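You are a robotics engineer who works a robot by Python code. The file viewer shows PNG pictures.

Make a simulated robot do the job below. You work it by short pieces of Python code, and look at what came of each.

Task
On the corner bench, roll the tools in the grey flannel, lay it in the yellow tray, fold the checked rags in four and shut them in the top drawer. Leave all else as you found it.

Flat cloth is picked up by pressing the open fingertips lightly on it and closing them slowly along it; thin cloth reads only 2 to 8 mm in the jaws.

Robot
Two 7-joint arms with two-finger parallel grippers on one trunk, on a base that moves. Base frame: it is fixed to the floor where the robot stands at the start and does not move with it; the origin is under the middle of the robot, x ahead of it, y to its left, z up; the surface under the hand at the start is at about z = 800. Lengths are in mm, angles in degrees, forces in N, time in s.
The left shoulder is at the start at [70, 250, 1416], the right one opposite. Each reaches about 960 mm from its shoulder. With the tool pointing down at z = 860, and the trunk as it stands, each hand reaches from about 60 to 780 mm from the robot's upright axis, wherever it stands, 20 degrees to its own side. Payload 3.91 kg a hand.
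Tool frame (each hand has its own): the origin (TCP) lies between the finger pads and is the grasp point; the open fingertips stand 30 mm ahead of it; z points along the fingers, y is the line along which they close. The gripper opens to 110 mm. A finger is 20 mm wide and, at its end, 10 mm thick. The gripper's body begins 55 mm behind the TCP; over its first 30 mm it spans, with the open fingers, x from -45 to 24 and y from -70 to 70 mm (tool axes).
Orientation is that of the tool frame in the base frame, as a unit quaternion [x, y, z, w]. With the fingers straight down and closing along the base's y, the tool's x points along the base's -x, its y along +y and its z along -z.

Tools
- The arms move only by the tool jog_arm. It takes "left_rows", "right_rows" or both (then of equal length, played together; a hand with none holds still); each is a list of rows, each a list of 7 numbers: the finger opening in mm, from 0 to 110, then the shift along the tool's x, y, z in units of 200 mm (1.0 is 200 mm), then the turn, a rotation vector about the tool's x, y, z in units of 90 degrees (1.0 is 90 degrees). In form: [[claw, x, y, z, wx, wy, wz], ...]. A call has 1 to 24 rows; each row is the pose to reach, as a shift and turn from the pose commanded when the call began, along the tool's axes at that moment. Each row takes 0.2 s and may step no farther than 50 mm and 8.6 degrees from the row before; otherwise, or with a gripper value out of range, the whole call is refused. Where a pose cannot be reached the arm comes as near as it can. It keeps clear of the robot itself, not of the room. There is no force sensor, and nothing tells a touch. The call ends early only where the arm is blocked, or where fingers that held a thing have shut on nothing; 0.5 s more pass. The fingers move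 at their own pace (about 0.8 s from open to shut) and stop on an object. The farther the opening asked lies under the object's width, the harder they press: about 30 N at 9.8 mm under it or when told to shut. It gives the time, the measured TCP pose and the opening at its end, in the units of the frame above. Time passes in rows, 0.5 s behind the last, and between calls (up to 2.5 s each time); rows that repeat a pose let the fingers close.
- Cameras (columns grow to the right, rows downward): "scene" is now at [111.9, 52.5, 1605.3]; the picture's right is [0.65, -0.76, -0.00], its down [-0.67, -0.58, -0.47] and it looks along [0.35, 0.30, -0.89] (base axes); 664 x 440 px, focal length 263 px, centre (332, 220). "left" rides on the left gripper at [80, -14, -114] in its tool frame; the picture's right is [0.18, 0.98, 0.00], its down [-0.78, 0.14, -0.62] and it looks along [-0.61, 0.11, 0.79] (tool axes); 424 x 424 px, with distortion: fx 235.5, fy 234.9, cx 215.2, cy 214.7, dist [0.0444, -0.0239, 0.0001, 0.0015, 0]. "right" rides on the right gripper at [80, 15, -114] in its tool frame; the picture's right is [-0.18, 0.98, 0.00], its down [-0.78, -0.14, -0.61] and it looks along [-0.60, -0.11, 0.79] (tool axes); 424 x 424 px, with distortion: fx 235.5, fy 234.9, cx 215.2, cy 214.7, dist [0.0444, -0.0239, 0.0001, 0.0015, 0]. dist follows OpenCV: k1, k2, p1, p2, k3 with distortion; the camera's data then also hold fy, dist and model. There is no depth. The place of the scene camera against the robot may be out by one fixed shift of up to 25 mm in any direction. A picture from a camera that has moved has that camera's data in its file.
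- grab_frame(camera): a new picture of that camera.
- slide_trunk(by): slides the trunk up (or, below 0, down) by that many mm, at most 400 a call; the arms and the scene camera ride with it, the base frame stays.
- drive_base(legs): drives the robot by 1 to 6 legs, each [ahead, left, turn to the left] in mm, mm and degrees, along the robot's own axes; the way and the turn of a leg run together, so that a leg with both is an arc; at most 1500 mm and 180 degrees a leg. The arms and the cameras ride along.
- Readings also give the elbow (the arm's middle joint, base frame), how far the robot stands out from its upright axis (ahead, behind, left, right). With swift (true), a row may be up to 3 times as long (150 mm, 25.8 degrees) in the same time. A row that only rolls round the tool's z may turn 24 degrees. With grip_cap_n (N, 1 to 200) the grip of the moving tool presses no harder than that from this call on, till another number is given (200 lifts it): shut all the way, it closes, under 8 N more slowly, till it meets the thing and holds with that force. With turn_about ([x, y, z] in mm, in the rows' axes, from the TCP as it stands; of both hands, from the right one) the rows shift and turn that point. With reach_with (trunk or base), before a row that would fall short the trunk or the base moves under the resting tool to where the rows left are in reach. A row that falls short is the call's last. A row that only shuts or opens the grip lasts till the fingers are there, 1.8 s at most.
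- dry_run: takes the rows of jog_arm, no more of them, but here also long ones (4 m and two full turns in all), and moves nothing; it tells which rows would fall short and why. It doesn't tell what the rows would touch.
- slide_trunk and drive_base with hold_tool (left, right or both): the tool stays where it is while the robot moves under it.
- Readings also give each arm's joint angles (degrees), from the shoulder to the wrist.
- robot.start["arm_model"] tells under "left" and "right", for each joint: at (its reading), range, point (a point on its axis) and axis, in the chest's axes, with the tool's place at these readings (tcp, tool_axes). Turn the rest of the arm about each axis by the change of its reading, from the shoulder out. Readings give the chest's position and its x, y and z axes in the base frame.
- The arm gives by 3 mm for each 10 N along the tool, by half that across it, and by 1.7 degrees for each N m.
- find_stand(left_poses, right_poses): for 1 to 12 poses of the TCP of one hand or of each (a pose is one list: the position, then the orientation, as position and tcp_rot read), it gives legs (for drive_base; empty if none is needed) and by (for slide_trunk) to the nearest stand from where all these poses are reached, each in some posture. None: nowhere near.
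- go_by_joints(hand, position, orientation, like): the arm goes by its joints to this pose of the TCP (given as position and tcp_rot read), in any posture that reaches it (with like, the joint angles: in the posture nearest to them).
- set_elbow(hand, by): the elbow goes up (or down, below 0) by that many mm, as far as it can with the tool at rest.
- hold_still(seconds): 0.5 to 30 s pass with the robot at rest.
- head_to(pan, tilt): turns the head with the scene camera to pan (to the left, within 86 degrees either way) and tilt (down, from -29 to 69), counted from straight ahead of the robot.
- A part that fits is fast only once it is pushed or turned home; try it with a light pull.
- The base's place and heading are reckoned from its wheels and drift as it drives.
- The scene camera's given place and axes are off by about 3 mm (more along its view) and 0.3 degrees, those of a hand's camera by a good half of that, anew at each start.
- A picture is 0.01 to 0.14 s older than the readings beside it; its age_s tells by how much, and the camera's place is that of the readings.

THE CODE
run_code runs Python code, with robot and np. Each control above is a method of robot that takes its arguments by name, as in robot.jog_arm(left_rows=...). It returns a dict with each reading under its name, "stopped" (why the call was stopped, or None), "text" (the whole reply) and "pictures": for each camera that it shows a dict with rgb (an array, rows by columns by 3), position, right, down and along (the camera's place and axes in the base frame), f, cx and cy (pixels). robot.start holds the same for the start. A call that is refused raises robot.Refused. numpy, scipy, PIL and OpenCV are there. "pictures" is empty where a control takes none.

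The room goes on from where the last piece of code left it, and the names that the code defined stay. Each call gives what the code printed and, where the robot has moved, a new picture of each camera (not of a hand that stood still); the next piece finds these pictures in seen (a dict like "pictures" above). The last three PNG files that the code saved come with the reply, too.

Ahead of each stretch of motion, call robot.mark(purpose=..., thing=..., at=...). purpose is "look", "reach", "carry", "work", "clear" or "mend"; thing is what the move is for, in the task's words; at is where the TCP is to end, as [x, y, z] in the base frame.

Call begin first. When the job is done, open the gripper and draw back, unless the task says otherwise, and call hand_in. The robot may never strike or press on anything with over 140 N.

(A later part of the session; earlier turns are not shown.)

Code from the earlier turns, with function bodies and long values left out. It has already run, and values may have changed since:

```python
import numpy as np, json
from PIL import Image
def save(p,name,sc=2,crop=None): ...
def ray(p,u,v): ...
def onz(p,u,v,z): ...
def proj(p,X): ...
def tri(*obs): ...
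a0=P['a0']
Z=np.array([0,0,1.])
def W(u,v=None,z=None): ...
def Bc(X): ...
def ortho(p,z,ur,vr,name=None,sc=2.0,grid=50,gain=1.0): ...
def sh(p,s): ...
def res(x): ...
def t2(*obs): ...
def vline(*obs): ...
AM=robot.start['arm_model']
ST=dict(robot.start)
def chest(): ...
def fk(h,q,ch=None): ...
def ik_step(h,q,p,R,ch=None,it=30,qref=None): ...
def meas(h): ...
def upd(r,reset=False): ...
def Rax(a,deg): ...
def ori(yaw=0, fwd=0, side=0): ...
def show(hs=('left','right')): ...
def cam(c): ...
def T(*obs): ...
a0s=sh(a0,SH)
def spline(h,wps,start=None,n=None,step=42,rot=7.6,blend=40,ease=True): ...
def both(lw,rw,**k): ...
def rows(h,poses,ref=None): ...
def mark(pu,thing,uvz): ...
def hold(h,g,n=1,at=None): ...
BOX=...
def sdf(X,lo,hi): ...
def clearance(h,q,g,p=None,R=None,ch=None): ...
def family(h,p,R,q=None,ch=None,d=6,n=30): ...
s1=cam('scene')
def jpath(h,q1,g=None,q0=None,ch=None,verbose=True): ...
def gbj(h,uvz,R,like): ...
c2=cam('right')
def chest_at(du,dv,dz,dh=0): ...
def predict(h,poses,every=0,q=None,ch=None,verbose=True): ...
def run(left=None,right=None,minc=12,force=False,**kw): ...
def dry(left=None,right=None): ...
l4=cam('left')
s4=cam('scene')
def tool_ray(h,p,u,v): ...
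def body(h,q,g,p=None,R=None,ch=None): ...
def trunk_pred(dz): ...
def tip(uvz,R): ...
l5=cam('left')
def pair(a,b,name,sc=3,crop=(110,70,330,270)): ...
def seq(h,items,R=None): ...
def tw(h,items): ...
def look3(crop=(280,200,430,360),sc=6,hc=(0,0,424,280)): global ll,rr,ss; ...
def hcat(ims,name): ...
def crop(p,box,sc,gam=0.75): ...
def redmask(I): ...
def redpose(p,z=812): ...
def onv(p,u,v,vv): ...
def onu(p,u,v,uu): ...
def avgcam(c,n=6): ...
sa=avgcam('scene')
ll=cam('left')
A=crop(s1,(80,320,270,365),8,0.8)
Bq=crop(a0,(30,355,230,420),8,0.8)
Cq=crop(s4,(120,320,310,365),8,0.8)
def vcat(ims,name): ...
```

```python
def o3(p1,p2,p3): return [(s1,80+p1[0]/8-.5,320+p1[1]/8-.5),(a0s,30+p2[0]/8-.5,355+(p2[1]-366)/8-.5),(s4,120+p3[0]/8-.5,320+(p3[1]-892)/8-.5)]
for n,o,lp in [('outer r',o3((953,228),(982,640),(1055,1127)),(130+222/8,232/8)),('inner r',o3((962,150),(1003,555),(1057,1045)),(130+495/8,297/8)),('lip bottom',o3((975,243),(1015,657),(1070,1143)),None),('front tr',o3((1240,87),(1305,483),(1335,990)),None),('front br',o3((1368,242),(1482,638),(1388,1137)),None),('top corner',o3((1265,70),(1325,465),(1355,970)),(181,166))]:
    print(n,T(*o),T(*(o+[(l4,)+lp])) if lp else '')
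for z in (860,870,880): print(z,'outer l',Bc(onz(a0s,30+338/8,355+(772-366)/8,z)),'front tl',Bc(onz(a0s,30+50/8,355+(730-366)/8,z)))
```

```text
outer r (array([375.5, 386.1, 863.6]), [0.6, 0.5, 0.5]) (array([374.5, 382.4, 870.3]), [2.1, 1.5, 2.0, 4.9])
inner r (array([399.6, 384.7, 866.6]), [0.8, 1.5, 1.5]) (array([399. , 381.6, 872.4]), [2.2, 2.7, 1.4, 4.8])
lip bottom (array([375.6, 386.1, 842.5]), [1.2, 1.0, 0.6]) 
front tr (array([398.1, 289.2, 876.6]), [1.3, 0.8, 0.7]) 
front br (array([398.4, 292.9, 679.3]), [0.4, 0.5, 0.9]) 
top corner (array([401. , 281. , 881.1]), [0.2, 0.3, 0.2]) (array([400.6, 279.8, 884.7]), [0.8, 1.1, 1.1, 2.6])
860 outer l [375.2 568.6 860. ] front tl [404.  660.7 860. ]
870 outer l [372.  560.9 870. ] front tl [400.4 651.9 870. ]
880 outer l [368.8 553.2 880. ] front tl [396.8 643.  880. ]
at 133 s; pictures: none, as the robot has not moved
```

```python
BOX['cab']=((398,278,0),(795,660,890))
Rh=ori(-90,90)
pa=spline('left',[((330,230,915),ori(-90,35),50),((300,473,856),Rh,52)],step=40,blend=40)
c,e,q=predict('left',pa,2)
pb=spline('left',[((368,473,856),)],start=pa[-1])+spline('left',[((128,473,856),)],start=(W(368,473,856),Rh,20))
predict('left',pb,2,q=q); dry(left=pa+pb)
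print()
for qq in family('left',W(368,473,856),Rh,q=q,d=8,n=20):
    print(np.round(qq),Bc(fk('left',qq)[2][3]),end=' '); predict('left',pb[2:],q=qq)
```

```text
left 1 tcp [389. 222. 907.] elb [270.5 574.  986.6] q [  14.   21.  -65.  123.    1. -105.  -13.] (80.7, 'body', 'cab')
  left 3 tcp [335.9 241.1 911. ] elb [242.9 600.3 986.8] q [  10.   25.  -78.  128.  -22. -105.   -6.] (98.7, 'upper', 'rack')
  left 5 tcp [321.5 298.7 898.3] elb [ 228.6  662.7 1012.3] q [   7.   34.  -87.  128.  -42. -100.    2.] (61.5, 'upper', 'rack')
  left 7 tcp [313.6 362.6 882.8] elb [ 216.7  714.  1044.5] q [  4.  42. -93. 123. -61. -97.  14.] (50.2, 'upper', 'rack')
  left 9 tcp [305.7 426.6 867.3] elb [ 207.1  743.7 1068.7] q [   2.   48.  -95.  115.  -76. -100.   26.] (56.9, 'upper', 'rack')
  left 11 tcp [300. 473. 856.] elb [ 201.1  754.  1077.9] q [   0.   50.  -96.  106.  -85. -105.   35.] (62.9, 'upper', 'rack')
 pred left 12 rows; worst (50.2, 'upper', 'rack', 7) ikerr 0 jmargin (10, 6) j2min 20 elb v 563..754 end elb [ 201.1  754.  1077.9] q [   0.   50.  -96.  106.  -85. -105.   35.]
  left 1 tcp [353.1 473.  856. ] elb [ 222.6  756.5 1085.8] q [   4.   51.  -94.  106.  -81. -100.   35.] (41.4, 'upper', 'rack')
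  left 3 tcp [344.2 473.  856. ] elb [ 219.2  756.2 1084.5] q [   4.   51.  -94.  106.  -82. -101.   35.] (44.8, 'upper', 'rack')
  left 5 tcp [264.9 473.  856. ] elb [ 186.1  751.  1072.1] q [  -3.   48.  -98.  105.  -88. -108.   34.] (77.9, 'upper', 'rack')
  left 7 tcp [185.5 473.  856. ] elb [ 148.6  740.4 1058.9] q [  -9.   45. -101.  102.  -94. -115.   33.] (115.4, 'upper', 'rack')
  left 9 tcp [128. 473. 856.] elb [  93.   737.7 1061.1] q [ -19.   42.  -95.   98. -101. -115.   34.] (167.4, 'upper', 'rack')
 pred left 10 rows; worst (35.6, 'upper', 'rack', 2) ikerr 0 jmargin (0, 6) j2min 42 elb v 738..757 end elb [  93.   737.7 1061.1] q [ -19.   42.  -95.   98. -101. -115.   34.]
dry: every row is in reach

[  25.   48. -118.  106.  -69. -112.   40.] [ 307.9  726.3 1093.2]  pred left 8 rows; worst (-39.3, 'upper', 'rack', 0) ikerr 0 jmargin (0, 6) j2min 42 elb v 724..742 end elb [  89.4  738.6 1062.6] q [ -20.   42.  -94.   98. -101. -114.   34.]
[  19.   50. -110.  106.  -73. -107.   38.] [ 281.9  739.4 1091.6]  pred left 8 rows; worst (-17.3, 'upper', 'rack', 0) ikerr 0 jmargin (0, 6) j2min 42 elb v 734..743 end elb [  94.   737.4 1060.6] q [ -19.   42.  -95.   98. -101. -115.   34.]
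[  12.   51. -101.  106.  -76. -103.   37.] [ 255.8  749.5 1090. ]  pred left 8 rows; worst (9.0, 'upper', 'rack', 0) ikerr 0 jmargin (1, 6) j2min 42 elb v 739..749 end elb [  88.9  738.7 1062.8] q [ -20.   42.  -93.   98. -101. -114.   34.]
[  6.  51. -93. 106. -79. -99.  36.] [ 229.5  757.  1088.4]  pred left 8 rows; worst (35.4, 'upper', 'rack', 0) ikerr 0 jmargin (0, 6) j2min 42 elb v 738..757 end elb [  93.2  737.6 1061. ] q [ -19.   42.  -95.   98. -101. -115.   34.]
[ -1.  51. -85. 106. -83. -94.  36.] [ 202.7  761.9 1086.7]  pred left 8 rows; worst (62.3, 'upper', 'rack', 0) ikerr 0 jmargin (0, 6) j2min 42 elb v 738..762 end elb [  92.7  737.7 1061.2] q [ -19.   42.  -95.   98. -101. -115.   34.]
[ -7.  51. -76. 106. -86. -90.  35.] [ 175.2  764.4 1084.9]  pred left 8 rows; worst (85.0, 'body', 'cab', 0) ikerr 0 jmargin (5, 6) j2min 42 elb v 743..764 end elb [  66.2  743.2 1072.5] q [ -25.   42.  -86.   98. -104. -110.   35.]
[-13.  49. -68. 106. -89. -85.  35.] [ 146.6  764.2 1083. ]  pred left 8 rows; worst (85.0, 'body', 'cab', 0) ikerr 0 jmargin (10, 6) j2min 42 elb v 746..765 end elb [  39.   745.5 1084.1] q [ -31.   42.  -78.   98. -108. -105.   36.]
[-20.  47. -59. 106. -92. -80.  35.] [ 116.7  760.9 1081. ]  pred left 8 rows; worst (85.0, 'body', 'cab', 0) ikerr 0 jmargin (14, 6) j2min 41 elb v 745..762 end elb [  11.2  744.6 1096. ] q [ -37.   41.  -70.   98. -111. -101.   38.]
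[-25.  45. -51. 106. -96. -75.  35.] [  85.6  754.2 1078.9]  pred left 8 rows; worst (85.0, 'body', 'cab', 0) ikerr 0 jmargin (19, 6) j2min 39 elb v 740..756 end elb [ -17.1  740.3 1108. ] q [ -43.   39.  -62.   98. -115.  -96.   40.]
[ -30.   41.  -44.  106. -100.  -70.   36.] [  53.5  743.4 1076.7]  pred left 8 rows; worst (85.0, 'body', 'cab', 0) ikerr 0 jmargin (18, 1) j2min 36 elb v 732..746 end elb [ -45.6  732.2 1120.1] q [ -48.   36.  -54.   98. -119.  -92.   42.]
[ -35.   37.  -36.  106. -104.  -64.   37.] [  21.1  728.  1074.4]  pred left 8 rows; worst (85.0, 'body', 'cab', 0) ikerr 0 jmargin (14, 1) j2min 33 elb v 720..732 end elb [ -73.5  720.4 1131.9] q [ -52.   33.  -47.   98. -123.  -87.   45.]
[ -38.   32.  -30.  106. -109.  -58.   39.] [ -10.1  708.  1072.1]  pred left 8 rows; worst (85.0, 'body', 'cab', 0) ikerr 0 jmargin (10, 1) j2min 29 elb v 705..714 end elb [-100.   705.1 1143.1] q [ -56.   29.  -40.   98. -128.  -83.   48.]
[ -41.   27.  -23.  106. -115.  -53.   42.] [ -38.9  684.  1069.9]  pred left 8 rows; worst (85.0, 'body', 'cab', 0) ikerr 0 jmargin (6, 1) j2min 26 elb v 684..693 end elb [-124.3  686.9 1153.3] q [ -60.   26.  -34.   98. -132.  -79.   52.]
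[ -43.   22.  -18.  106. -121.  -48.   46.] [ -63.9  657.  1068. ]  pred left 8 rows; worst (85.0, 'body', 'cab', 0) ikerr 0 jmargin (4, 1) j2min 22 elb v 656..670 end elb [-146.   666.2 1162.4] q [ -62.   22.  -29.   98. -137.  -75.   55.]
[ -45.   17.  -13.  106. -128.  -43.   50.] [ -84.4  628.7 1066.3]  pred left 8 rows; worst (85.0, 'body', 'cab', 0) ikerr 0 jmargin (1, 1) j2min 17 elb v 628..646 end elb [-165.   643.6 1170.3] q [ -65.   17.  -24.   98. -142.  -72.   59.]
[ -46.   12.   -9.  106. -136.  -39.   55.] [-100.2  600.5 1064.9]  pred left 8 rows; worst (85.0, 'body', 'cab', 0) ikerr 0 jmargin (1, 1) j2min 12 elb v 600..636 end elb [-170.3  636.3 1172.5] q [ -65.   16.  -22.   98. -144.  -71.   60.]
[ -46.    8.   -5.  106. -144.  -36.   61.] [-111.9  573.3 1063.8]  pred left 8 rows; worst (85.0, 'body', 'cab', 0) ikerr 0 jmargin (1, 1) j2min 8 elb v 572..640 end elb [-168.7  638.6 1171.8] q [ -65.   17.  -23.   98. -143.  -71.   60.]
[ -47.    4.   -2.  106. -152.  -34.   68.] [-120.2  547.6 1063. ]  pred left 8 rows; worst (85.0, 'body', 'cab', 0) ikerr 0 jmargin (0, 1) j2min 4 elb v 546..629 end elb [-175.3  628.9 1174.6] q [ -66.   15.  -21.   98. -145.  -70.   62.]
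[ -47.    0.    2.  106. -160.  -32.   75.] [-125.7  523.2 1062.3]  pred left 8 rows; worst (85.0, 'body', 'cab', 0) ikerr 0 jmargin (0, 1) j2min -0 elb v 522..625 end elb [-178.1  624.5 1175.8] q [ -66.   14.  -20.   98. -146.  -70.   62.]
at 133 s; pictures: scene
```

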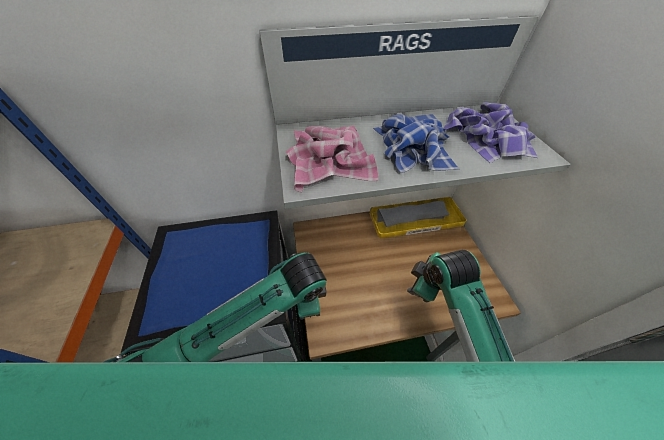

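```python
save(c2,'r.png',3,(230,0,424,260)); 
ax=np.array([-20.6,97.3,0])
for z in (200,250,300,350):
    rim=[onz(c2,u,v,z) for u,v in [(248,145),(262,90),(310,35),(380,16),(270,198),(335,209)]]
    col=[onz(c2,u,v,z)-ax for u,v in [(376,107),(357,160)]]
    print(z,[round(np.linalg.norm((x-ax)[:2])) for x in rim],col)
q0=np.array(ST['left_joint angles'])
qh,e=ik_step('left',[-30,44,-50,106,-100,-78,35],W(300,473,856),Rh); print(np.round(qh),e); print(jpath('left',qh))
```

```text
200 [278, 274, 284, 291, 320, 350] [array([-115.5,  -69.1,  200. ]), array([-124.7,  109.2,  200. ])]
250 [282, 285, 292, 287, 300, 305] [array([-84. , -80.8, 250. ]), array([-92.7,  86.4, 250. ])]
300 [288, 297, 301, 286, 283, 262] [array([-52.6, -92.6, 300. ]), array([-60.6,  63.5, 300. ])]
350 [295, 309, 311, 287, 270, 221] [array([ -21.1, -104.4,  350. ]), array([-28.6,  40.7, 350. ])]
[ -32.   43.  -52.  106. -102.  -80.   37.] 0.0016917342817959198
    (array([444.2, 244.4, 874.7]), (39.7, 'body', 'cab'))
    (array([446.6, 313.7, 835.6]), (-5.4, 'body', 'cab'))
    (array([435.3, 379.6, 817.7]), (-23.9, 'body', 'cab'))
    (array([412.2, 431.5, 818.3]), (0.8, 'body', 'cab'))
    (array([377.7, 463. , 830.9]), (43.0, 'body', 'cab'))
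    (array([329.9, 473.8, 847.8]), (114.2, 'body', 'cab'))
    (array([300., 473., 856.]), (153.0, 'body', 'cab'))
-23.9
at 133 s; pictures: r.png
```

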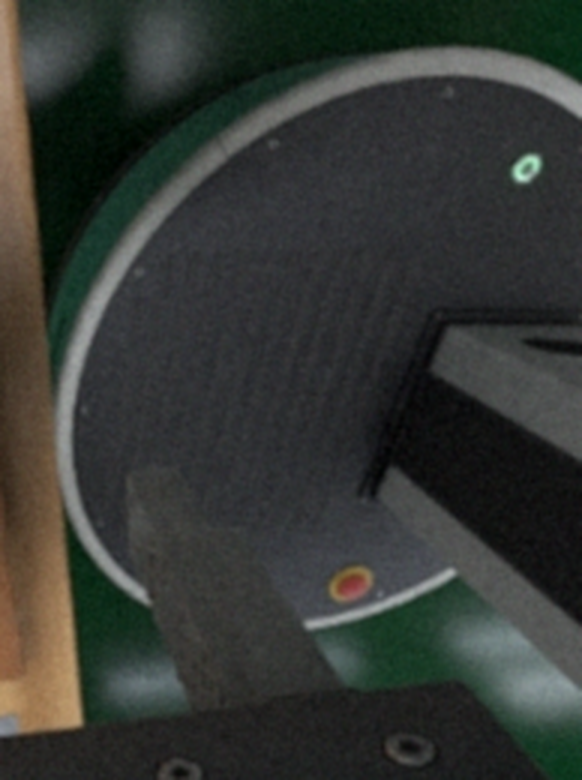

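```python
pa=spline('left',[((305,250,912),ori(-90,40),52)],step=40)
c,e,q=predict('left',pa); c2_=jpath('left',qh,q0=q,g=52)
if c2_>25:
    mark('reach','top drawer handle',(300,473,856))
    run(left=pa); gbj('left',(300,473,856),Rh,qh)
    lh=avgcam('left',3); save(lh,'l.png',2.5)
```

```text
pred left 5 rows; worst (73.3, 'body', 'cab', 0) ikerr 0 jmargin (9, 6) j2min 20 elb v 565..608 end elb [223.9 608.3 985.2] q [   7.   25.  -83.  129.  -31. -106.   -4.]
    (array([313.3, 265. , 903.9]), (105.6, 'upper', 'rack'))
    (array([329.9, 304.6, 886.6]), (94.7, 'body', 'bench'))
    (array([337.7, 347.5, 874.5]), (81.1, 'body', 'bench'))
    (array([336.9, 389.3, 867. ]), (99.3, 'body', 'cab'))
    (array([327.9, 426.9, 862.6]), (114.2, 'body', 'cab'))
    (array([311.2, 458.9, 858.6]), (138.3, 'body', 'cab'))
    (array([300., 473., 856.]), (153.0, 'body', 'cab'))
 pred left 5 rows; worst (73.3, 'body', 'cab', 0) ikerr 0 jmargin (9, 6) j2min 20 elb v 565..608 end elb [223.9 608.3 985.2] q [   7.   25.  -83.  129.  -31. -106.   -4.]
dry: every row is in reach
left tcp [304.6 249.7 912.4] err [-0.4 -0.3  0.4] w 50.9 elb [222.8 611.7 983.8] q [   7.    25.3  -82.7  129.3  -31.  -105.6   -4.1]
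chest [  31.7  237.8 1350.8] t 134.2 stopped None
left tcp [300.3 473.5 856.2] err [0.3 0.5 0.2] w 50.9 elb [  45.   755.4 1087.9] q [ -33.    42.7  -51.4  106.1 -102.9  -79.3   36.6]
chest [  30.8  238.9 1350.4] t 136.4 stopped None
at 136 s; pictures: scene, left, l.png
```

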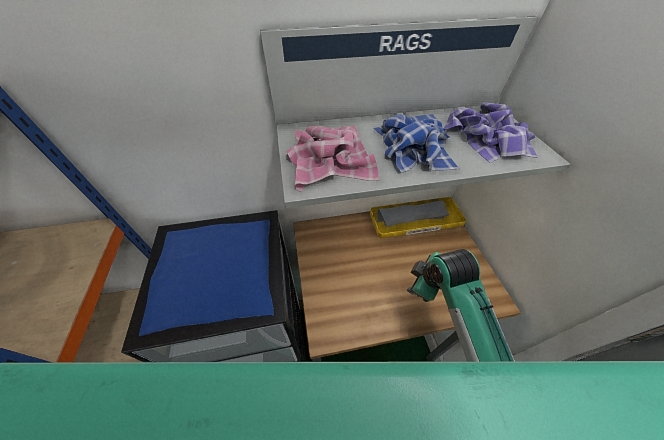

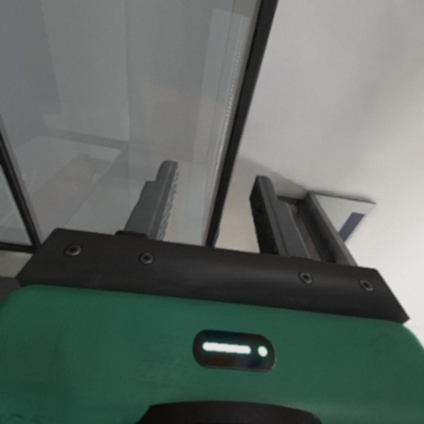

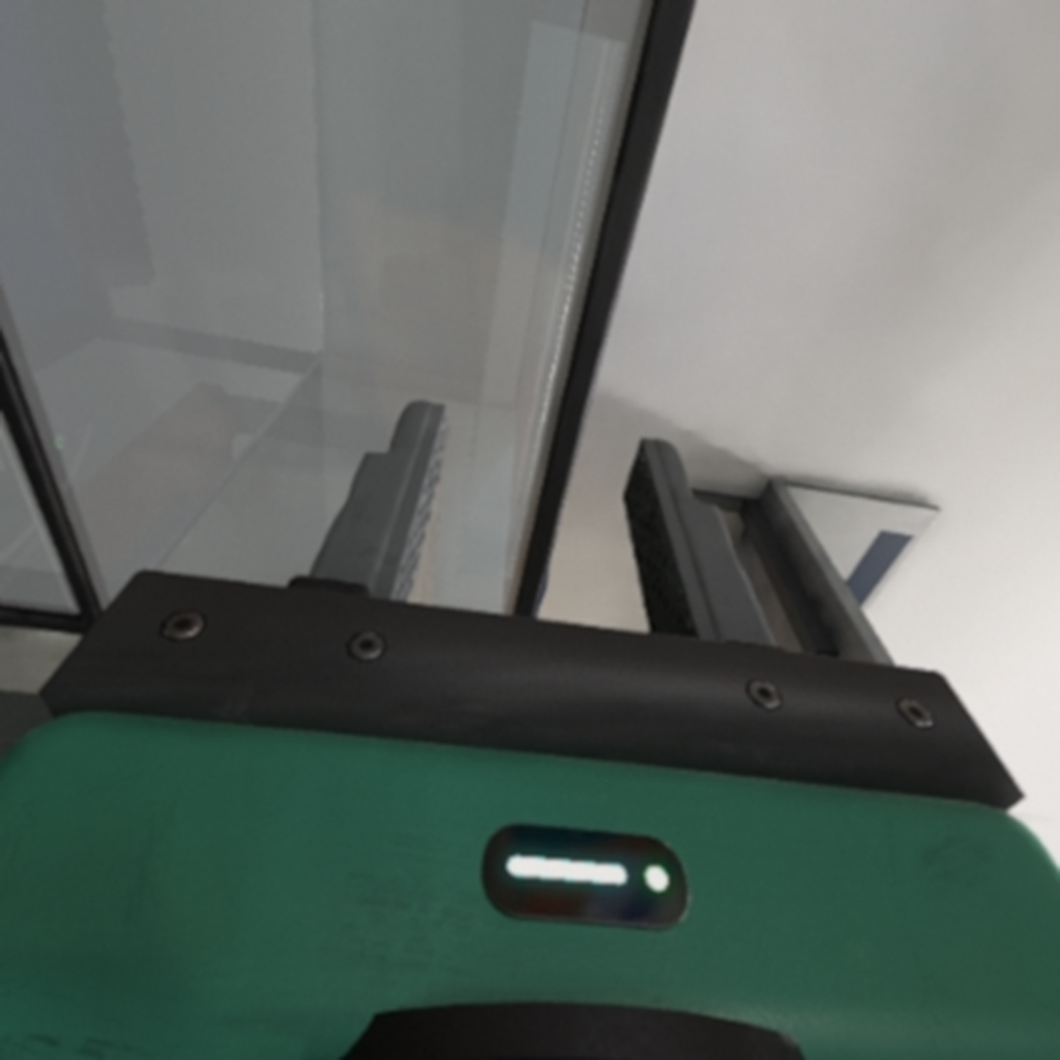

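```python
for uu in (375,382):
    print(uu,[onu(lh,x/2.5,y/2.5,uu) for x,y in [(535,22),(628,43),(476,400),(540,400)]])
print('top slab',[onu(lh,x/2.5,y/2.5,405) for x,y in [(657,0),(697,0),(550,440),(577,440)]])
print('drawer br corner',T((lh,100/2.5,615/2.5),(s4,120+1388/8-.5,320+(1137-892)/8-.5)))
I=crop(lh,(150,0,290,250),5,1.0); a=np.asarray(I).astype(float); Image.fromarray(np.clip((a-90)*3.2,0,255).astype(np.uint8)).save('l.png')
```

```text
375 [array([375. , 560.4, 839.1]), array([375. , 560.7, 862. ]), array([375. , 461.8, 836.8]), array([375. , 465.9, 858.4])]
382 [array([382. , 560.7, 839. ]), array([382. , 561. , 862.7]), array([382. , 458.5, 836.6]), array([382. , 462.7, 859. ])]
top slab [array([405. , 572.2, 870.4]), array([405. , 574.1, 881.1]), array([405. , 435.4, 868.4]), array([405. , 437.5, 879.5])]
drawer br corner (array([403.7, 294.1, 661.1]), [0.5, 0.5])
at 136 s; pictures: l.png
```

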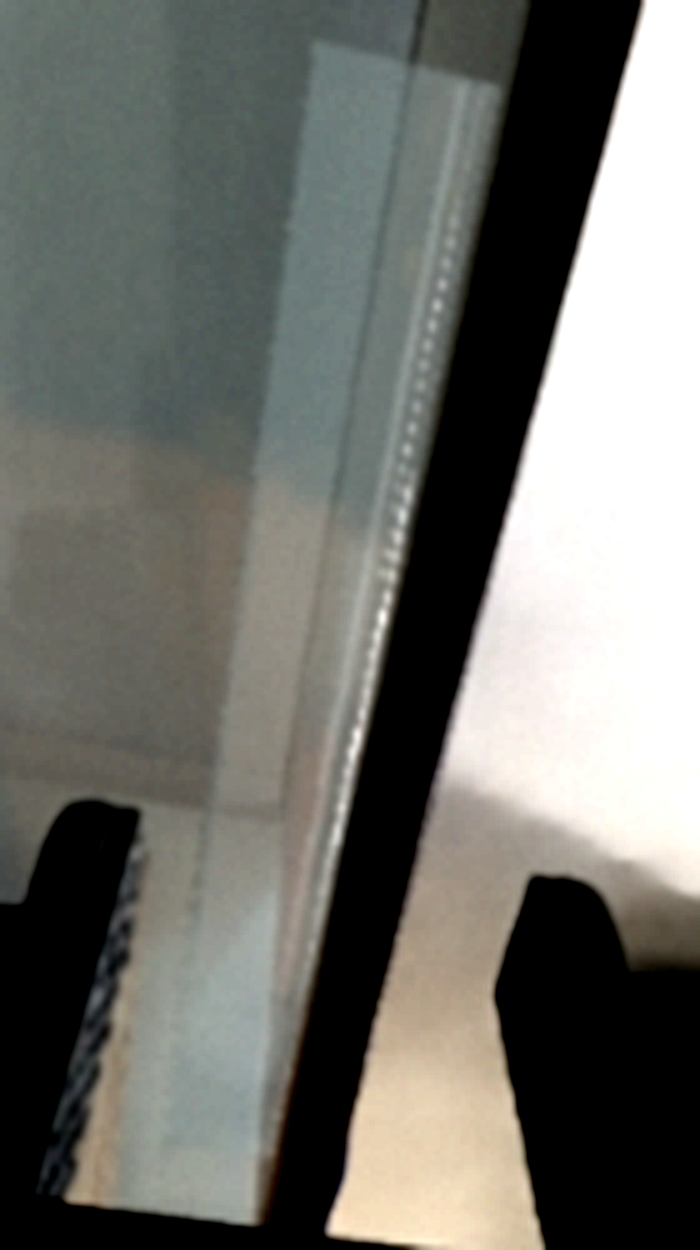

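```python
mark('reach','top drawer handle',(367,473,848.5))
p=spline('left',[((340,473,848.5),None,50),((367,473,848.5),)],step=22,blend=8); p+=hold('left',0,1,p[-1])
run(left=p,grip_cap_n=35)
assert 18<ST['left_gripper_width']<28
mark('work','pull the top drawer open',(150,473,848.5))
run(left=spline('left',[((287,473,848.5),)],step=22))
ss=cam('scene'); ll=cam('left'); crop(ss,(100,190,330,370),5).save('s0.png')
```

```text
pred left 6 rows; worst (86.0, 'body', 'cab', 4) ikerr 0 jmargin (34, 1) j2min 43 elb v 748..753 end elb [  70.6  748.4 1074. ] q [-27.  43. -49. 105. -98. -73.  36.]
dry: every row is in reach
left tcp [367.2 473.7 849.5] err [0.2 0.7 1. ] w 23.7 elb [  72.3  749.  1073.1] q [-27.2  42.5 -48.4 104.8 -97.8 -73.4  35.5]
chest [  30.8  239.1 1350.4] t 138.7 stopped None
 pred left 5 rows; worst (97.9, 'body', 'cab', 0) ikerr 0 jmargin (32, 1) j2min 42 elb v 749..750 end elb [  35.7  750.2 1087.3] q [ -34.   42.  -52.  104. -104.  -80.   37.]
dry: every row is in reach
left tcp [287.9 474.1 849.3] err [0.9 1.1 0.8] w 23.7 elb [  36.8  750.8 1087. ] q [ -33.8   41.6  -51.5  104.3 -104.5  -80.2   37.4]
chest [  30.8  239.4 1350.4] t 140.1 stopped None
at 140 s; pictures: scene, left, s0.png
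```

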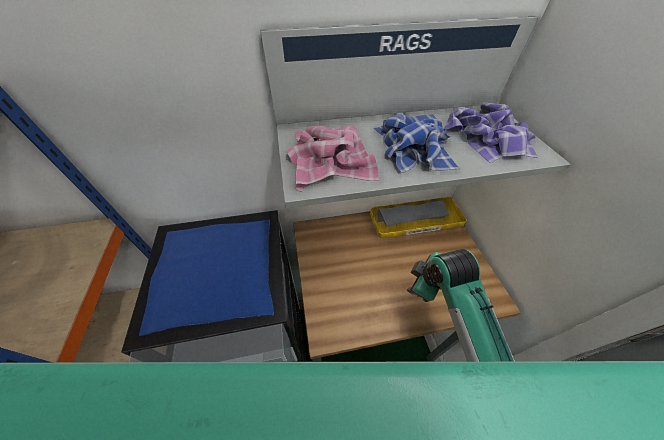

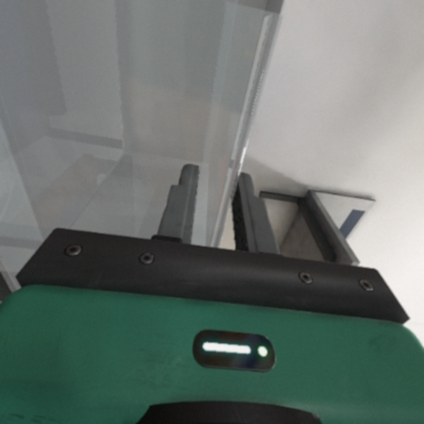

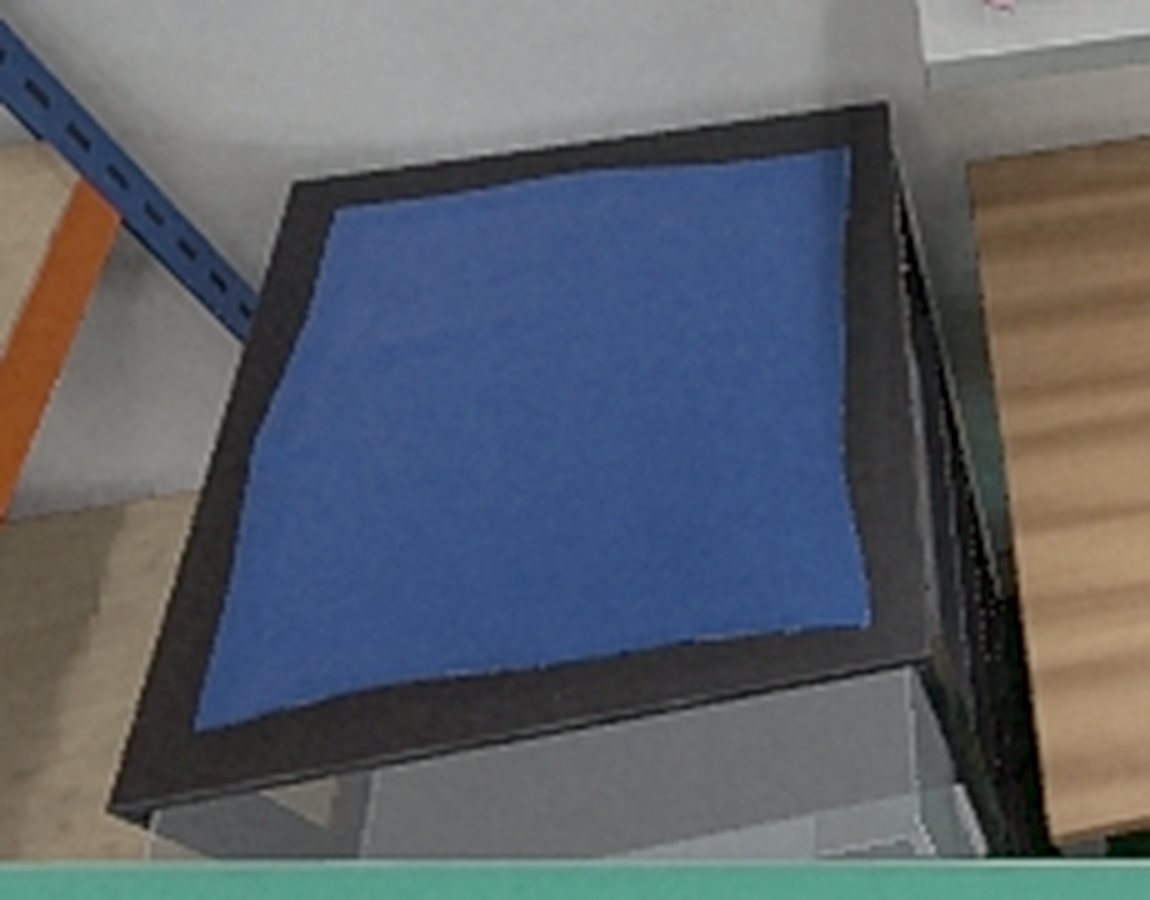

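```python
run(left=spline('left',[((137,473,848.5),)],step=26))
ll=cam('left'); ss=cam('scene'); crop(ss,(100,190,330,370),5).save('s0.png'); save(ll,'l.png',2)
```

```text
pred left 7 rows; worst (180.9, 'body', 'cab', 0) ikerr 0 jmargin (22, 6) j2min 37 elb v 737..750 end elb [ -26.7  737.  1107. ] q [ -44.   37.  -58.   97. -116.  -93.   41.]
dry: every row is in reach
left tcp [137.6 475.4 848.4] err [ 0.6  2.4 -0.1] w 23.7 elb [ -24.9  737.3 1107. ] q [ -44.    37.2  -57.7   96.8 -116.1  -93.3   41.5]
chest [  30.3  239.9 1350.6] t 141.9 stopped None
at 142 s; pictures: scene, left, s0.png, l.png
```

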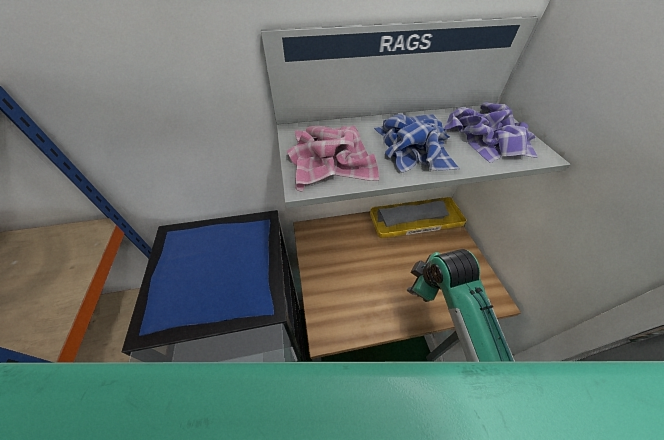

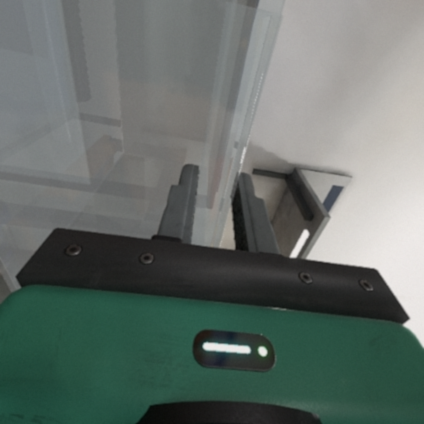

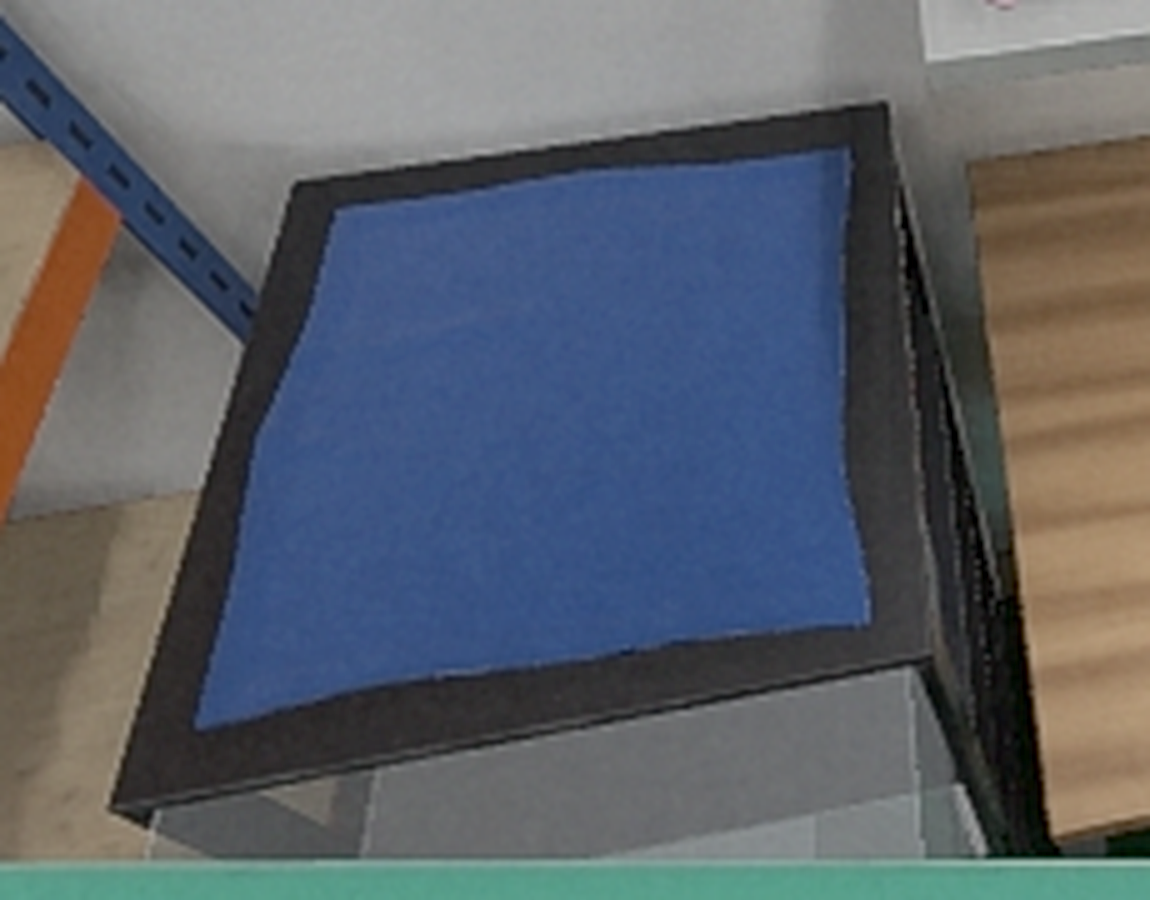

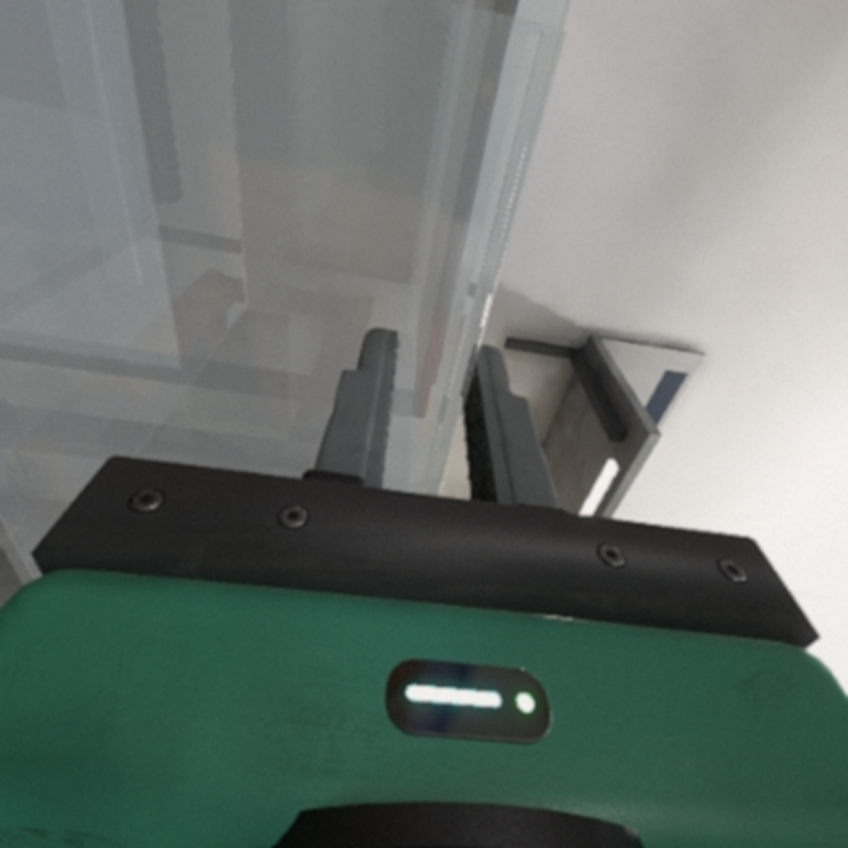

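```python
print([onv(ll,x/2,y/2,v) for x,y,v in [(622,440,205),(657,434,230),(507,343,205),(590,337,230),(575,355,205)]])
BOX['shelf']=((495,-400,1183),(800,233,1207)); BOX['bracketL']=((525,190,1160),(800,220,1190)); BOX['bracketR']=((525,-380,1160),(800,-345,1190)); BOX['lamp']=((520,-330,1170),(600,170,1190))
BOX['drawer']=((146,286,670),(400,652,874))
c0,C0=chest()
def chz(z): return (np.array([c0[0],c0[1],z]),C0)
def fam_show(h,uvz,R,z,seed,every=2):
    ch=chz(z); F=family(h,W(uvz),R,q=seed,ch=ch,d=7,n=25); rg=np.array(AM[h]['range'])
    print(h,uvz,'trunk',z,len(F))
    for q in F[::every]:
        m=np.minimum(q-rg[:,0],rg[:,1]-q); print('    ',np.round(q),Bc(fk(h,q,ch)[2][3]),'m%.0f'%m.min(),clearance(h,q,30,ch=ch))
    return F
sR=[60,50,-70,95,70,-100,-70]; sL=[60,50,-80,95,70,-100,-20]
for z in (1500,1440):
    fam_show('right',(535,50,1237),ori(90),z,sR); fam_show('left',(535,190,1240),ori(-90),z,sL); fam_show('right',(535,-125,1237),ori(90),z,sR); fam_show('left',(545,-20,1240),ori(-90),z,sL)
```

```text
[array([ 512. ,  205. , 1158.6]), array([ 500.8,  230. , 1190.8]), array([ 747.1,  205. , 1033.4]), array([ 768.2,  230. , 1177.3]), array([ 741.8,  205. , 1152.9])]
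right (535, 50, 1237) trunk 1500 16
     [ 123.    8. -146.  105.  123.  -40.  -38.] [ 371.8 -134.2 1704. ] m1 (85.0, 'body', 'shelf')
     [ 117.   16. -137.  105.  111.  -49.  -31.] [ 373.1 -183.2 1665.1] m10 (85.0, 'body', 'shelf')
     [ 109.   22. -126.  105.  102.  -59.  -27.] [ 371.4 -225.1 1613.8] m21 (85.0, 'body', 'shelf')
     [ 100.   27. -114.  105.   94.  -69.  -26.] [ 366.9 -254.3 1555.3] m33 (67.7, 'upper', 'wallR')
     [  89.   30. -101.  105.   87.  -80.  -26.] [ 359.9 -269.6 1494. ] m35 (52.4, 'upper', 'wallR')
     [ 79.  31. -87. 105.  80. -90. -27.] [ 351.  -271.6 1432.6] m25 (50.4, 'upper', 'wallR')
     [ 68.  29. -74. 105.  73. -99. -29.] [ 340.3 -260.5 1372.2] m16 (61.5, 'upper', 'wallR')
     [  58.   26.  -62.  105.   65. -109.  -33.] [ 328.2 -236.3 1314.9] m6 (85.0, 'body', 'shelf')
left (535, 190, 1240) trunk 1500 15
     [ 124.    5. -143.  108.  122.  -39.   -9.] [ 482.1  427.  1710. ] m4 (88.0, 'body', 'shelf')
     [ 117.   12. -134.  108.  110.  -49.   -2.] [ 506.3  471.1 1669.8] m13 (88.0, 'body', 'shelf')
     [ 109.   19. -124.  108.  101.  -59.    2.] [ 524.6  510.1 1616.5] m23 (88.0, 'body', 'shelf')
     [  99.   24. -112.  108.   93.  -70.    3.] [ 534.   538.8 1555.2] m35 (88.0, 'body', 'shelf')
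     [  89.   26. -100.  108.   86.  -81.    3.] [ 534.4  555.5 1490.9] m34 (88.0, 'body', 'shelf')
     [ 78.  27. -87. 108.  79. -91.   2.] [ 526.3  560.5 1426.4] m24 (88.0, 'body', 'shelf')
     [  67.   25.  -74.  108.   72. -101.   -1.] [ 510.1  553.7 1363.5] m14 (88.0, 'body', 'shelf')
     [  57.   22.  -62.  108.   64. -111.   -5.] [ 486.3  535.3 1304.6] m4 (88.0, 'body', 'shelf')
right (535, -125, 1237) trunk 1500 15
     [ 119.   36. -142.  104.  108.  -53.  -50.] [ 292.4 -302.1 1644. ] m5 (19.9, 'upper', 'wallR')
     [ 110.   43. -130.  104.  100.  -63.  -48.] [ 278.4 -333.1 1594.8] m17 (-11.1, 'upper', 'wallR')
     [ 101.   47. -115.  104.   93.  -71.  -46.] [ 266.8 -352.1 1544.5] m32 (-30.1, 'upper', 'wallR')
     [  90.   50. -101.  104.   87.  -79.  -46.] [ 257.6 -360.9 1495.6] m36 (-38.9, 'upper', 'wallR')
     [ 78.  50. -86. 104.  82. -87. -47.] [ 250.3 -361.3 1447.6] m28 (-39.3, 'upper', 'wallR')
     [ 67.  49. -71. 104.  76. -95. -49.] [ 244.7 -353.6 1399.2] m20 (-31.6, 'upper', 'wallR')
     [  57.   45.  -57.  104.   70. -103.  -51.] [ 240.9 -336.7 1349.6] m12 (-14.7, 'upper', 'wallR')
     [  48.   40.  -43.  104.   62. -112.  -55.] [ 239.4 -308.5 1299.6] m3 (13.5, 'upper', 'wallR')
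left (545, -20, 1240) trunk 1500 17
     [ 117.  -21. -141.   75.  145.  -50.  -18.] [ 443.2  255.  1656.7] m2 (88.0, 'body', 'shelf')
     [ 112.  -15. -132.   75.  130.  -55.  -11.] [ 473.1  283.2 1630.6] m8 (88.0, 'body', 'shelf')
     [ 105.  -10. -122.   75.  117.  -62.   -5.] [ 498.6  309.6 1593. ] m13 (88.0, 'body', 'shelf')
     [  97.   -6. -111.   75.  104.  -71.   -2.] [ 516.3  331.  1545.4] m17 (88.0, 'body', 'shelf')
     [  89.   -4. -100.   75.   92.  -80.   -0.] [ 523.8  344.9 1491.2] m19 (88.0, 'body', 'shelf')
     [ 80.  -4. -88.  75.  80. -90.  -1.] [ 519.7  349.7 1434.7] m19 (88.0, 'body', 'shelf')
     [ 72.  -5. -76.  75.  68. -99.  -3.] [ 504.4  345.  1380.5] m16 (88.0, 'body', 'shelf')
     [  63.   -7.  -65.   75.   56. -107.   -8.] [ 479.6  331.6 1332.7] m8 (88.0, 'body', 'shelf')
     [  56.  -12.  -55.   75.   42. -114.  -14.] [ 447.8  311.  1294.6] m1 (58.8, 'fore', 'shelf')
right (535, 50, 1237) trunk 1440 15
     [ 129.   11. -143.  106.  128.  -45.  -41.] [ 343.9 -144.1 1678.2] m4 (85.0, 'body', 'shelf')
     [ 123.   18. -134.  106.  117.  -54.  -34.] [ 349.7 -191.9 1637.8] m13 (85.0, 'body', 'shelf')
     [ 115.   24. -123.  106.  107.  -64.  -29.] [ 354.  -231.7 1585.8] m24 (85.0, 'body', 'shelf')
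     [ 105.   28. -111.  106.   99.  -74.  -27.] [ 356.4 -258.9 1526.9] m36 (63.1, 'upper', 'wallR')
     [ 94.  31. -98. 106.  92. -84. -26.] [ 356.7 -272.5 1465.3] m31 (49.5, 'upper', 'wallR')
     [ 84.  31. -84. 106.  85. -94. -26.] [ 355.  -273.  1403.1] m21 (49.0, 'upper', 'wallR')
     [  73.   29.  -71.  106.   78. -104.  -27.] [ 351.5 -260.4 1341.6] m11 (61.6, 'upper', 'wallR')
     [  63.   25.  -59.  106.   70. -114.  -30.] [ 346.2 -234.4 1282.9] m1 (85.0, 'body', 'shelf')
left (535, 190, 1240) trunk 1440 15
     [ 132.    4. -144.  109.  134.  -41.  -17.] [ 446.2  428.5 1699.4] m3 (88.0, 'body', 'shelf')
     [ 127.   11. -136.  109.  122.  -49.   -9.] [ 475.   470.1 1665.1] m11 (88.0, 'body', 'shelf')
     [ 119.   18. -126.  109.  111.  -59.   -3.] [ 500.9  508.2 1616.9] m21 (88.0, 'body', 'shelf')
     [ 109.   23. -115.  109.  103.  -69.    1.] [ 520.   537.2 1558.7] m32 (88.0, 'body', 'shelf')
     [  99.   26. -102.  109.   95.  -80.    2.] [ 530.9  554.8 1495.2] m35 (88.0, 'body', 'shelf')
     [ 88.  27. -90. 109.  88. -90.   3.] [ 533.2  560.6 1429.9] m25 (88.0, 'body', 'shelf')
     [  77.   26.  -77.  109.   82. -101.    2.] [ 527.3  554.7 1364.9] m14 (88.0, 'body', 'shelf')
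     [  67.   23.  -65.  109.   74. -111.   -0.] [ 513.   537.1 1302.2] m4 (88.0, 'body', 'shelf')
right (535, -125, 1237) trunk 1440 15
     [ 128.   35. -146.  105.  117.  -55.  -55.] [ 273.7 -288.2 1633. ] m1 (33.8, 'upper', 'wallR')
     [ 120.   42. -134.  105.  108.  -64.  -50.] [ 264.8 -323.7 1584.6] m13 (-1.7, 'upper', 'wallR')
     [ 111.   47. -120.  105.  100.  -73.  -48.] [ 258.4 -347.3 1533.6] m27 (-25.3, 'upper', 'wallR')
     [ 100.   50. -106.  105.   94.  -81.  -47.] [ 254.3 -360.2 1483.8] m34 (-38.2, 'upper', 'wallR')
     [ 89.  51. -91. 105.  89. -89. -47.] [ 252.1 -364.2 1435.3] m26 (-42.2, 'upper', 'wallR')
     [ 78.  50. -76. 105.  84. -97. -47.] [ 251.6 -360.4 1386.8] m18 (-38.4, 'upper', 'wallR')
     [  67.   47.  -61.  105.   78. -105.  -49.] [ 252.9 -347.9 1337.2] m10 (-25.9, 'upper', 'wallR')
     [  57.   42.  -48.  105.   70. -113.  -51.] [ 256.5 -324.9 1286.3] m2 (-2.9, 'upper', 'wallR')
left (545, -20, 1240) trunk 1440 16
     [ 125.  -21. -142.   76.  155.  -52.  -24.] [ 415.6  255.5 1641.5] m2 (88.0, 'body', 'shelf')
     [ 120.  -16. -133.   76.  140.  -57.  -15.] [ 449.2  283.5 1619.9] m7 (88.0, 'body', 'shelf')
     [ 114.  -11. -123.   76.  126.  -63.   -8.] [ 480.   309.4 1586.8] m12 (88.0, 'body', 'shelf')
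     [ 106.   -7. -113.   76.  113.  -71.   -4.] [ 504.8  330.7 1542.7] m16 (88.0, 'body', 'shelf')
     [  98.   -4. -102.   76.  101.  -80.   -1.] [ 520.6  344.8 1490.2] m19 (88.0, 'body', 'shelf')
     [ 89.  -3. -90.  76.  89. -90.   0.] [ 525.5  350.1 1433.3] m20 (88.0, 'body', 'shelf')
     [ 80.  -4. -79.  76.  77. -99.  -1.] [ 518.7  345.8 1376.6] m16 (88.0, 'body', 'shelf')
     [  72.   -7.  -67.   76.   65. -108.   -4.] [ 501.2  332.5 1324.4] m7 (83.6, 'fore', 'shelf')
at 142 s; pictures: none, as the robot has not moved
```

```python
def oy(yaw,tilt): return Rax(Z,yaw)@ori(0,tilt)
def pose(x,R,g=0): return (W(tip(x,R)),R,g)
def simcycle(z,vr,vl,qr,ql):
    ch=chz(z); print('== trunk',z,vr,vl)
    for h,v0,v1,s,q in (('right',vr,-40,1,qr),('left',vl,185,-1,ql)):
        R=oy(25*s,35); st=pose((538,v0,1213),R)
        F=family(h,st[0],R,q=q,ch=ch,d=7,n=20); rg=np.array(AM[h]['range'])
        for qq in F[::2]:
            if fk(h,qq,ch)[2][3][2]>1330: continue
            p=spline(h,tw(h,[((520,v1,1240),R),((440,v1,1215),oy(25*s,30)),((375,v1,1090),oy(25*s,22)),((490,v1,935),oy(25*s,30)),((440,v1,890),oy(25*s,22)),((370,v1,808),oy(25*s,15))]),start=st)
            print(np.round(qq),Bc(fk(h,qq,ch)[2][3]),end=''); predict(h,[st]+p,q=qq,ch=ch)
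qr=[20,20,-20,120,20,-95,-30]; ql=[30,20,-45,120,20,-95,20]
simcycle(1440,58,190,qr,ql)
```

```text
== trunk 1440 58 190
[ 59.  40. -64. 127.  51. -81.  41.] [ 269.9 -315.1 1286.3] pred right 19 rows; worst (-73.5, 'upper', 'wallR', 6) ikerr 0 jmargin (2, 4) j2min 41 elb v -396..-317 end elb [ 109.5 -325.1 1187.7] q [ 25.  48. -79. 105.  27. -53.  33.]
[ 48.  35. -51. 127.  47. -89.  33.] [ 260.3 -283.1 1226.4] pred right 19 rows; worst (-52.6, 'upper', 'wallR', 7) ikerr 0 jmargin (2, 4) j2min 35 elb v -375..-285 end elb [  62.3 -301.1 1154.7] q [ 12.  45. -62. 105.  27. -57.  22.]
[ 39.  27. -40. 127.  42. -98.  25.] [ 250.1 -235.4 1170.5] pred right 19 rows; worst (-5.8, 'upper', 'wallR', 7) ikerr 0 jmargin (2, 4) j2min 27 elb v -328..-237 end elb [  13.4 -257.1 1118.6] q [ -0.  39. -44. 105.  24. -63.  10.]
[  32.   18.  -30.  127.   35. -105.   15.] [ 240.3 -173.3 1124.9] pred right 19 rows; worst (61.9, 'body', 'shelf', 0) ikerr 0 jmargin (2, 4) j2min 18 elb v -251..-174 end elb [ -25.8 -194.9 1086.8] q [ -9.  29. -29. 105.  21. -68.  -3.]
[  27.    7.  -22.  127.   26. -111.    4.] [ 231.7 -102.  1094.7] pred right 19 rows; worst (61.9, 'body', 'shelf', 0) ikerr 0 jmargin (0, 6) j2min 8 elb v -227..-103 end elb [ -33.7 -175.8 1079.7] q [-11.  26. -26. 105.  20. -69.  -7.]
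[ 69.  32. -78. 130.  43. -94.  76.] [ 504.   598.1 1322.9] pred left 17 rows; worst (33.5, 'body', 'drawer', 16) ikerr 0 jmargin (5, 4) j2min 21 elb v 536..596 end elb [ 405.9  544.2 1147.6] q [  40.   21. -106.  101.   20.  -71.   87.]
[  58.   29.  -66.  130.   37. -102.   67.] [ 481.   583.3 1257.7] pred left 17 rows; worst (33.5, 'body', 'drawer', 16) ikerr 0 jmargin (1, 6) j2min 21 elb v 530..596 end elb [ 364.7  561.5 1119.8] q [ 32.  22. -95. 101.  16. -74.  78.]
[  47.   24.  -55.  130.   30. -108.   57.] [ 449.5  556.9 1197.6] pred left 17 rows; worst (33.5, 'body', 'drawer', 16) ikerr 0 jmargin (1, 6) j2min 21 elb v 531..595 end elb [ 367.8  560.6 1121.7] q [ 33.  22. -96. 101.  16. -74.  79.]
[  38.   17.  -46.  130.   22. -113.   46.] [ 410.8  519.7 1146.8] pred left 17 rows; worst (33.5, 'body', 'drawer', 16) ikerr 0 jmargin (1, 6) j2min 16 elb v 517..596 end elb [ 363.8  561.8 1119.3] q [ 32.  22. -95. 101.  16. -74.  78.]
at 142 s; pictures: none, as the robot has not moved
```

```python
def best_post(h,x,R,ch,seed):
    rg=np.array(AM[h]['range']); p=W(tip(x,R)); F=family(h,p,R,q=seed,ch=ch,d=9,n=12); best=(-99,None)
    for q in F:
        m=np.minimum(q-rg[:,0],rg[:,1]-q); m[1]-=10; c=clearance(h,q,30,ch=ch)[0]
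        s=min(m.min(),c/2+5)
        if s>best[0]: best=(s,q)
    return best
KEY={'right':[('pink',(538,58,1213),oy(25,35)),('blue',(540,-122,1213),oy(25,35)),('pull',(440,-40,1215),oy(25,30)),('hang',(375,-40,1090),oy(25,22)),('lay',(490,-40,935),oy(25,30)),('end',(370,-40,808),oy(25,15)),('f2a',(380,185,800),ori(0,12)),('f2b',(380,-40,808),ori(0,12))],
 'left':[('pink',(538,190,1213),oy(-25,35)),('blue',(550,-25,1213),oy(-25,35)),('pull',(440,185,1215),oy(-25,30)),('hang',(375,185,1090),oy(-25,22)),('lay',(490,185,935),oy(-25,30)),('end',(370,185,808),oy(-25,15)),('f2a',(470,185,800),ori(-180,-6)),('f2b',(470,-40,808),ori(-180,-6,-20)),('car',(425,60,800),ori(0,0)),('dr',(290,470,690),ori(0,0))]}
import time; t0=time.time()
for du,dv,dh,z in [(-100,0,0,1420),(-100,0,0,1360),(-100,0,-10,1400),(-160,0,-10,1360),(-100,40,-15,1400),(-60,0,-10,1440)]:
    ch=(np.array([*(c0+W(du,dv,0))[:2],z]),Rax(Z,dh)@C0); print((du,dv,dh,z))
    for h in KEY:
        out=[]
        for n,x,R in KEY[h]:
            seed=[25,20,-35,100,20,-90,0] if h=='right' else [30,15,-50,100,20,-90,-100 if n in('f2a','f2b') else 30]
            s,q=best_post(h,x,R,ch,seed); out.append('%s %.0f'%(n,s))
        print('   ',h,', '.join(out))
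print(time.time()-t0)
```

```text
(-100, 0, 0, 1420)
    right pink 31, blue 22, pull 14, hang 17, lay 36, end 44, f2a 24, f2b 44
    left pink 28, blue 17, pull 17, hang 17, lay 36, end 22, f2a 24, f2b 3, car 13, dr -44
(-100, 0, 0, 1360)
    right pink 27, blue 16, pull 10, hang 13, lay 36, end 38, f2a 24, f2b 36
    left pink 28, blue 17, pull 18, hang 14, lay 35, end 22, f2a 24, f2b 9, car 16, dr -44
(-100, 0, -10, 1400)
    right pink 33, blue 25, pull 19, hang 17, lay 36, end 40, f2a 17, f2b 40
    left pink 20, blue 30, pull 10, hang 9, lay 32, end 22, f2a 24, f2b 20, car 26, dr -44
(-160, 0, -10, 1360)
    right pink 31, blue 27, pull 21, hang 20, lay 35, end 38, f2a 13, f2b 37
    left pink 30, blue 30, pull 18, hang 14, lay 36, end 22, f2a 24, f2b 19, car 27, dr -44
(-100, 40, -15, 1400)
    right pink 34, blue 31, pull 22, hang 24, lay 36, end 42, f2a 17, f2b 40
    left pink 20, blue 31, pull 10, hang 10, lay 33, end 22, f2a 24, f2b 21, car 27, dr -44
(-60, 0, -10, 1440)
    right pink 34, blue 23, pull 15, hang 19, lay 36, end 42, f2a 19, f2b 42
    left pink 15, blue 29, pull -99, hang 8, lay 32, end 22, f2a 24, f2b 19, car 24, dr -44
2.5321247577667236
at 142 s; pictures: none, as the robot has not moved
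```

```python
del BOX['drawer']
BOX['drF']=((146,286,670),(176,652,874)); BOX['drR']=((170,286,670),(400,296,874)); BOX['drL']=((170,642,670),(400,652,874))
mark('clear','top drawer handle',(20,485,848))
run(left=hold('left',52,1))
hd=ST['robot x, y, heading'][2]; d=Rax(Z,-hd)@W(-150,25,0)
# an arc: the leg's way is counted along the robot's axes as it turns
d=Rax(Z,4.5)@d
upd(robot.drive_base(legs=[[float(d[0]),float(d[1]),-9.0]]),True); show(); print(ST['robot x, y, heading'])
upd(robot.head_to(pan=3,tilt=47),True)
sb=avgcam('scene'); save(sb,'s0.png',2); ortho(sb,1207,(480,800),(-400,240),'o1.png',2.6,grid=50); ortho(sb,800,(100,880),(-420,700),'o2.png',1.3)
```

```text
pred left 1 rows; worst (64.0, 'body', 'drF', 0) ikerr 0 jmargin (22, 1) j2min 37 elb v 737..737 end elb [ -28.7  736.5 1107.1] q [ -44.   37.  -58.   97. -116.  -93.   41.]
dry: every row is in reach
left tcp [137.  473.5 848.8] err [-0.   0.5  0.3] w 51.8 elb [ -25.7  737.4 1107. ] q [ -44.1   37.3  -57.8   97.2 -115.7  -93.    41.7]
chest [  30.   239.1 1350.6] t 143.3 stopped None
left tcp [ 22.9 478.2 848.6] err [0. 0. 0.] w 51.8 elb [ -96.1  764.5 1107. ] q [ -44.1   37.2  -57.8   97.2 -115.7  -92.9   41.6]
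right tcp [ 224.4 -121.5  900.6] err [0. 0. 0.] w 50.6 elb [-190.1  -77.2  962. ] q [ -5.7  14.   -8.6 119.9  12.4 -91.4 -41.4]
chest [-119.3  263.8 1350.4] t 145.1 stopped None
[-166.7, 236.5, -9.2]
at 146 s; pictures: scene, right, left, s0.png, o1.png, o2.png
```

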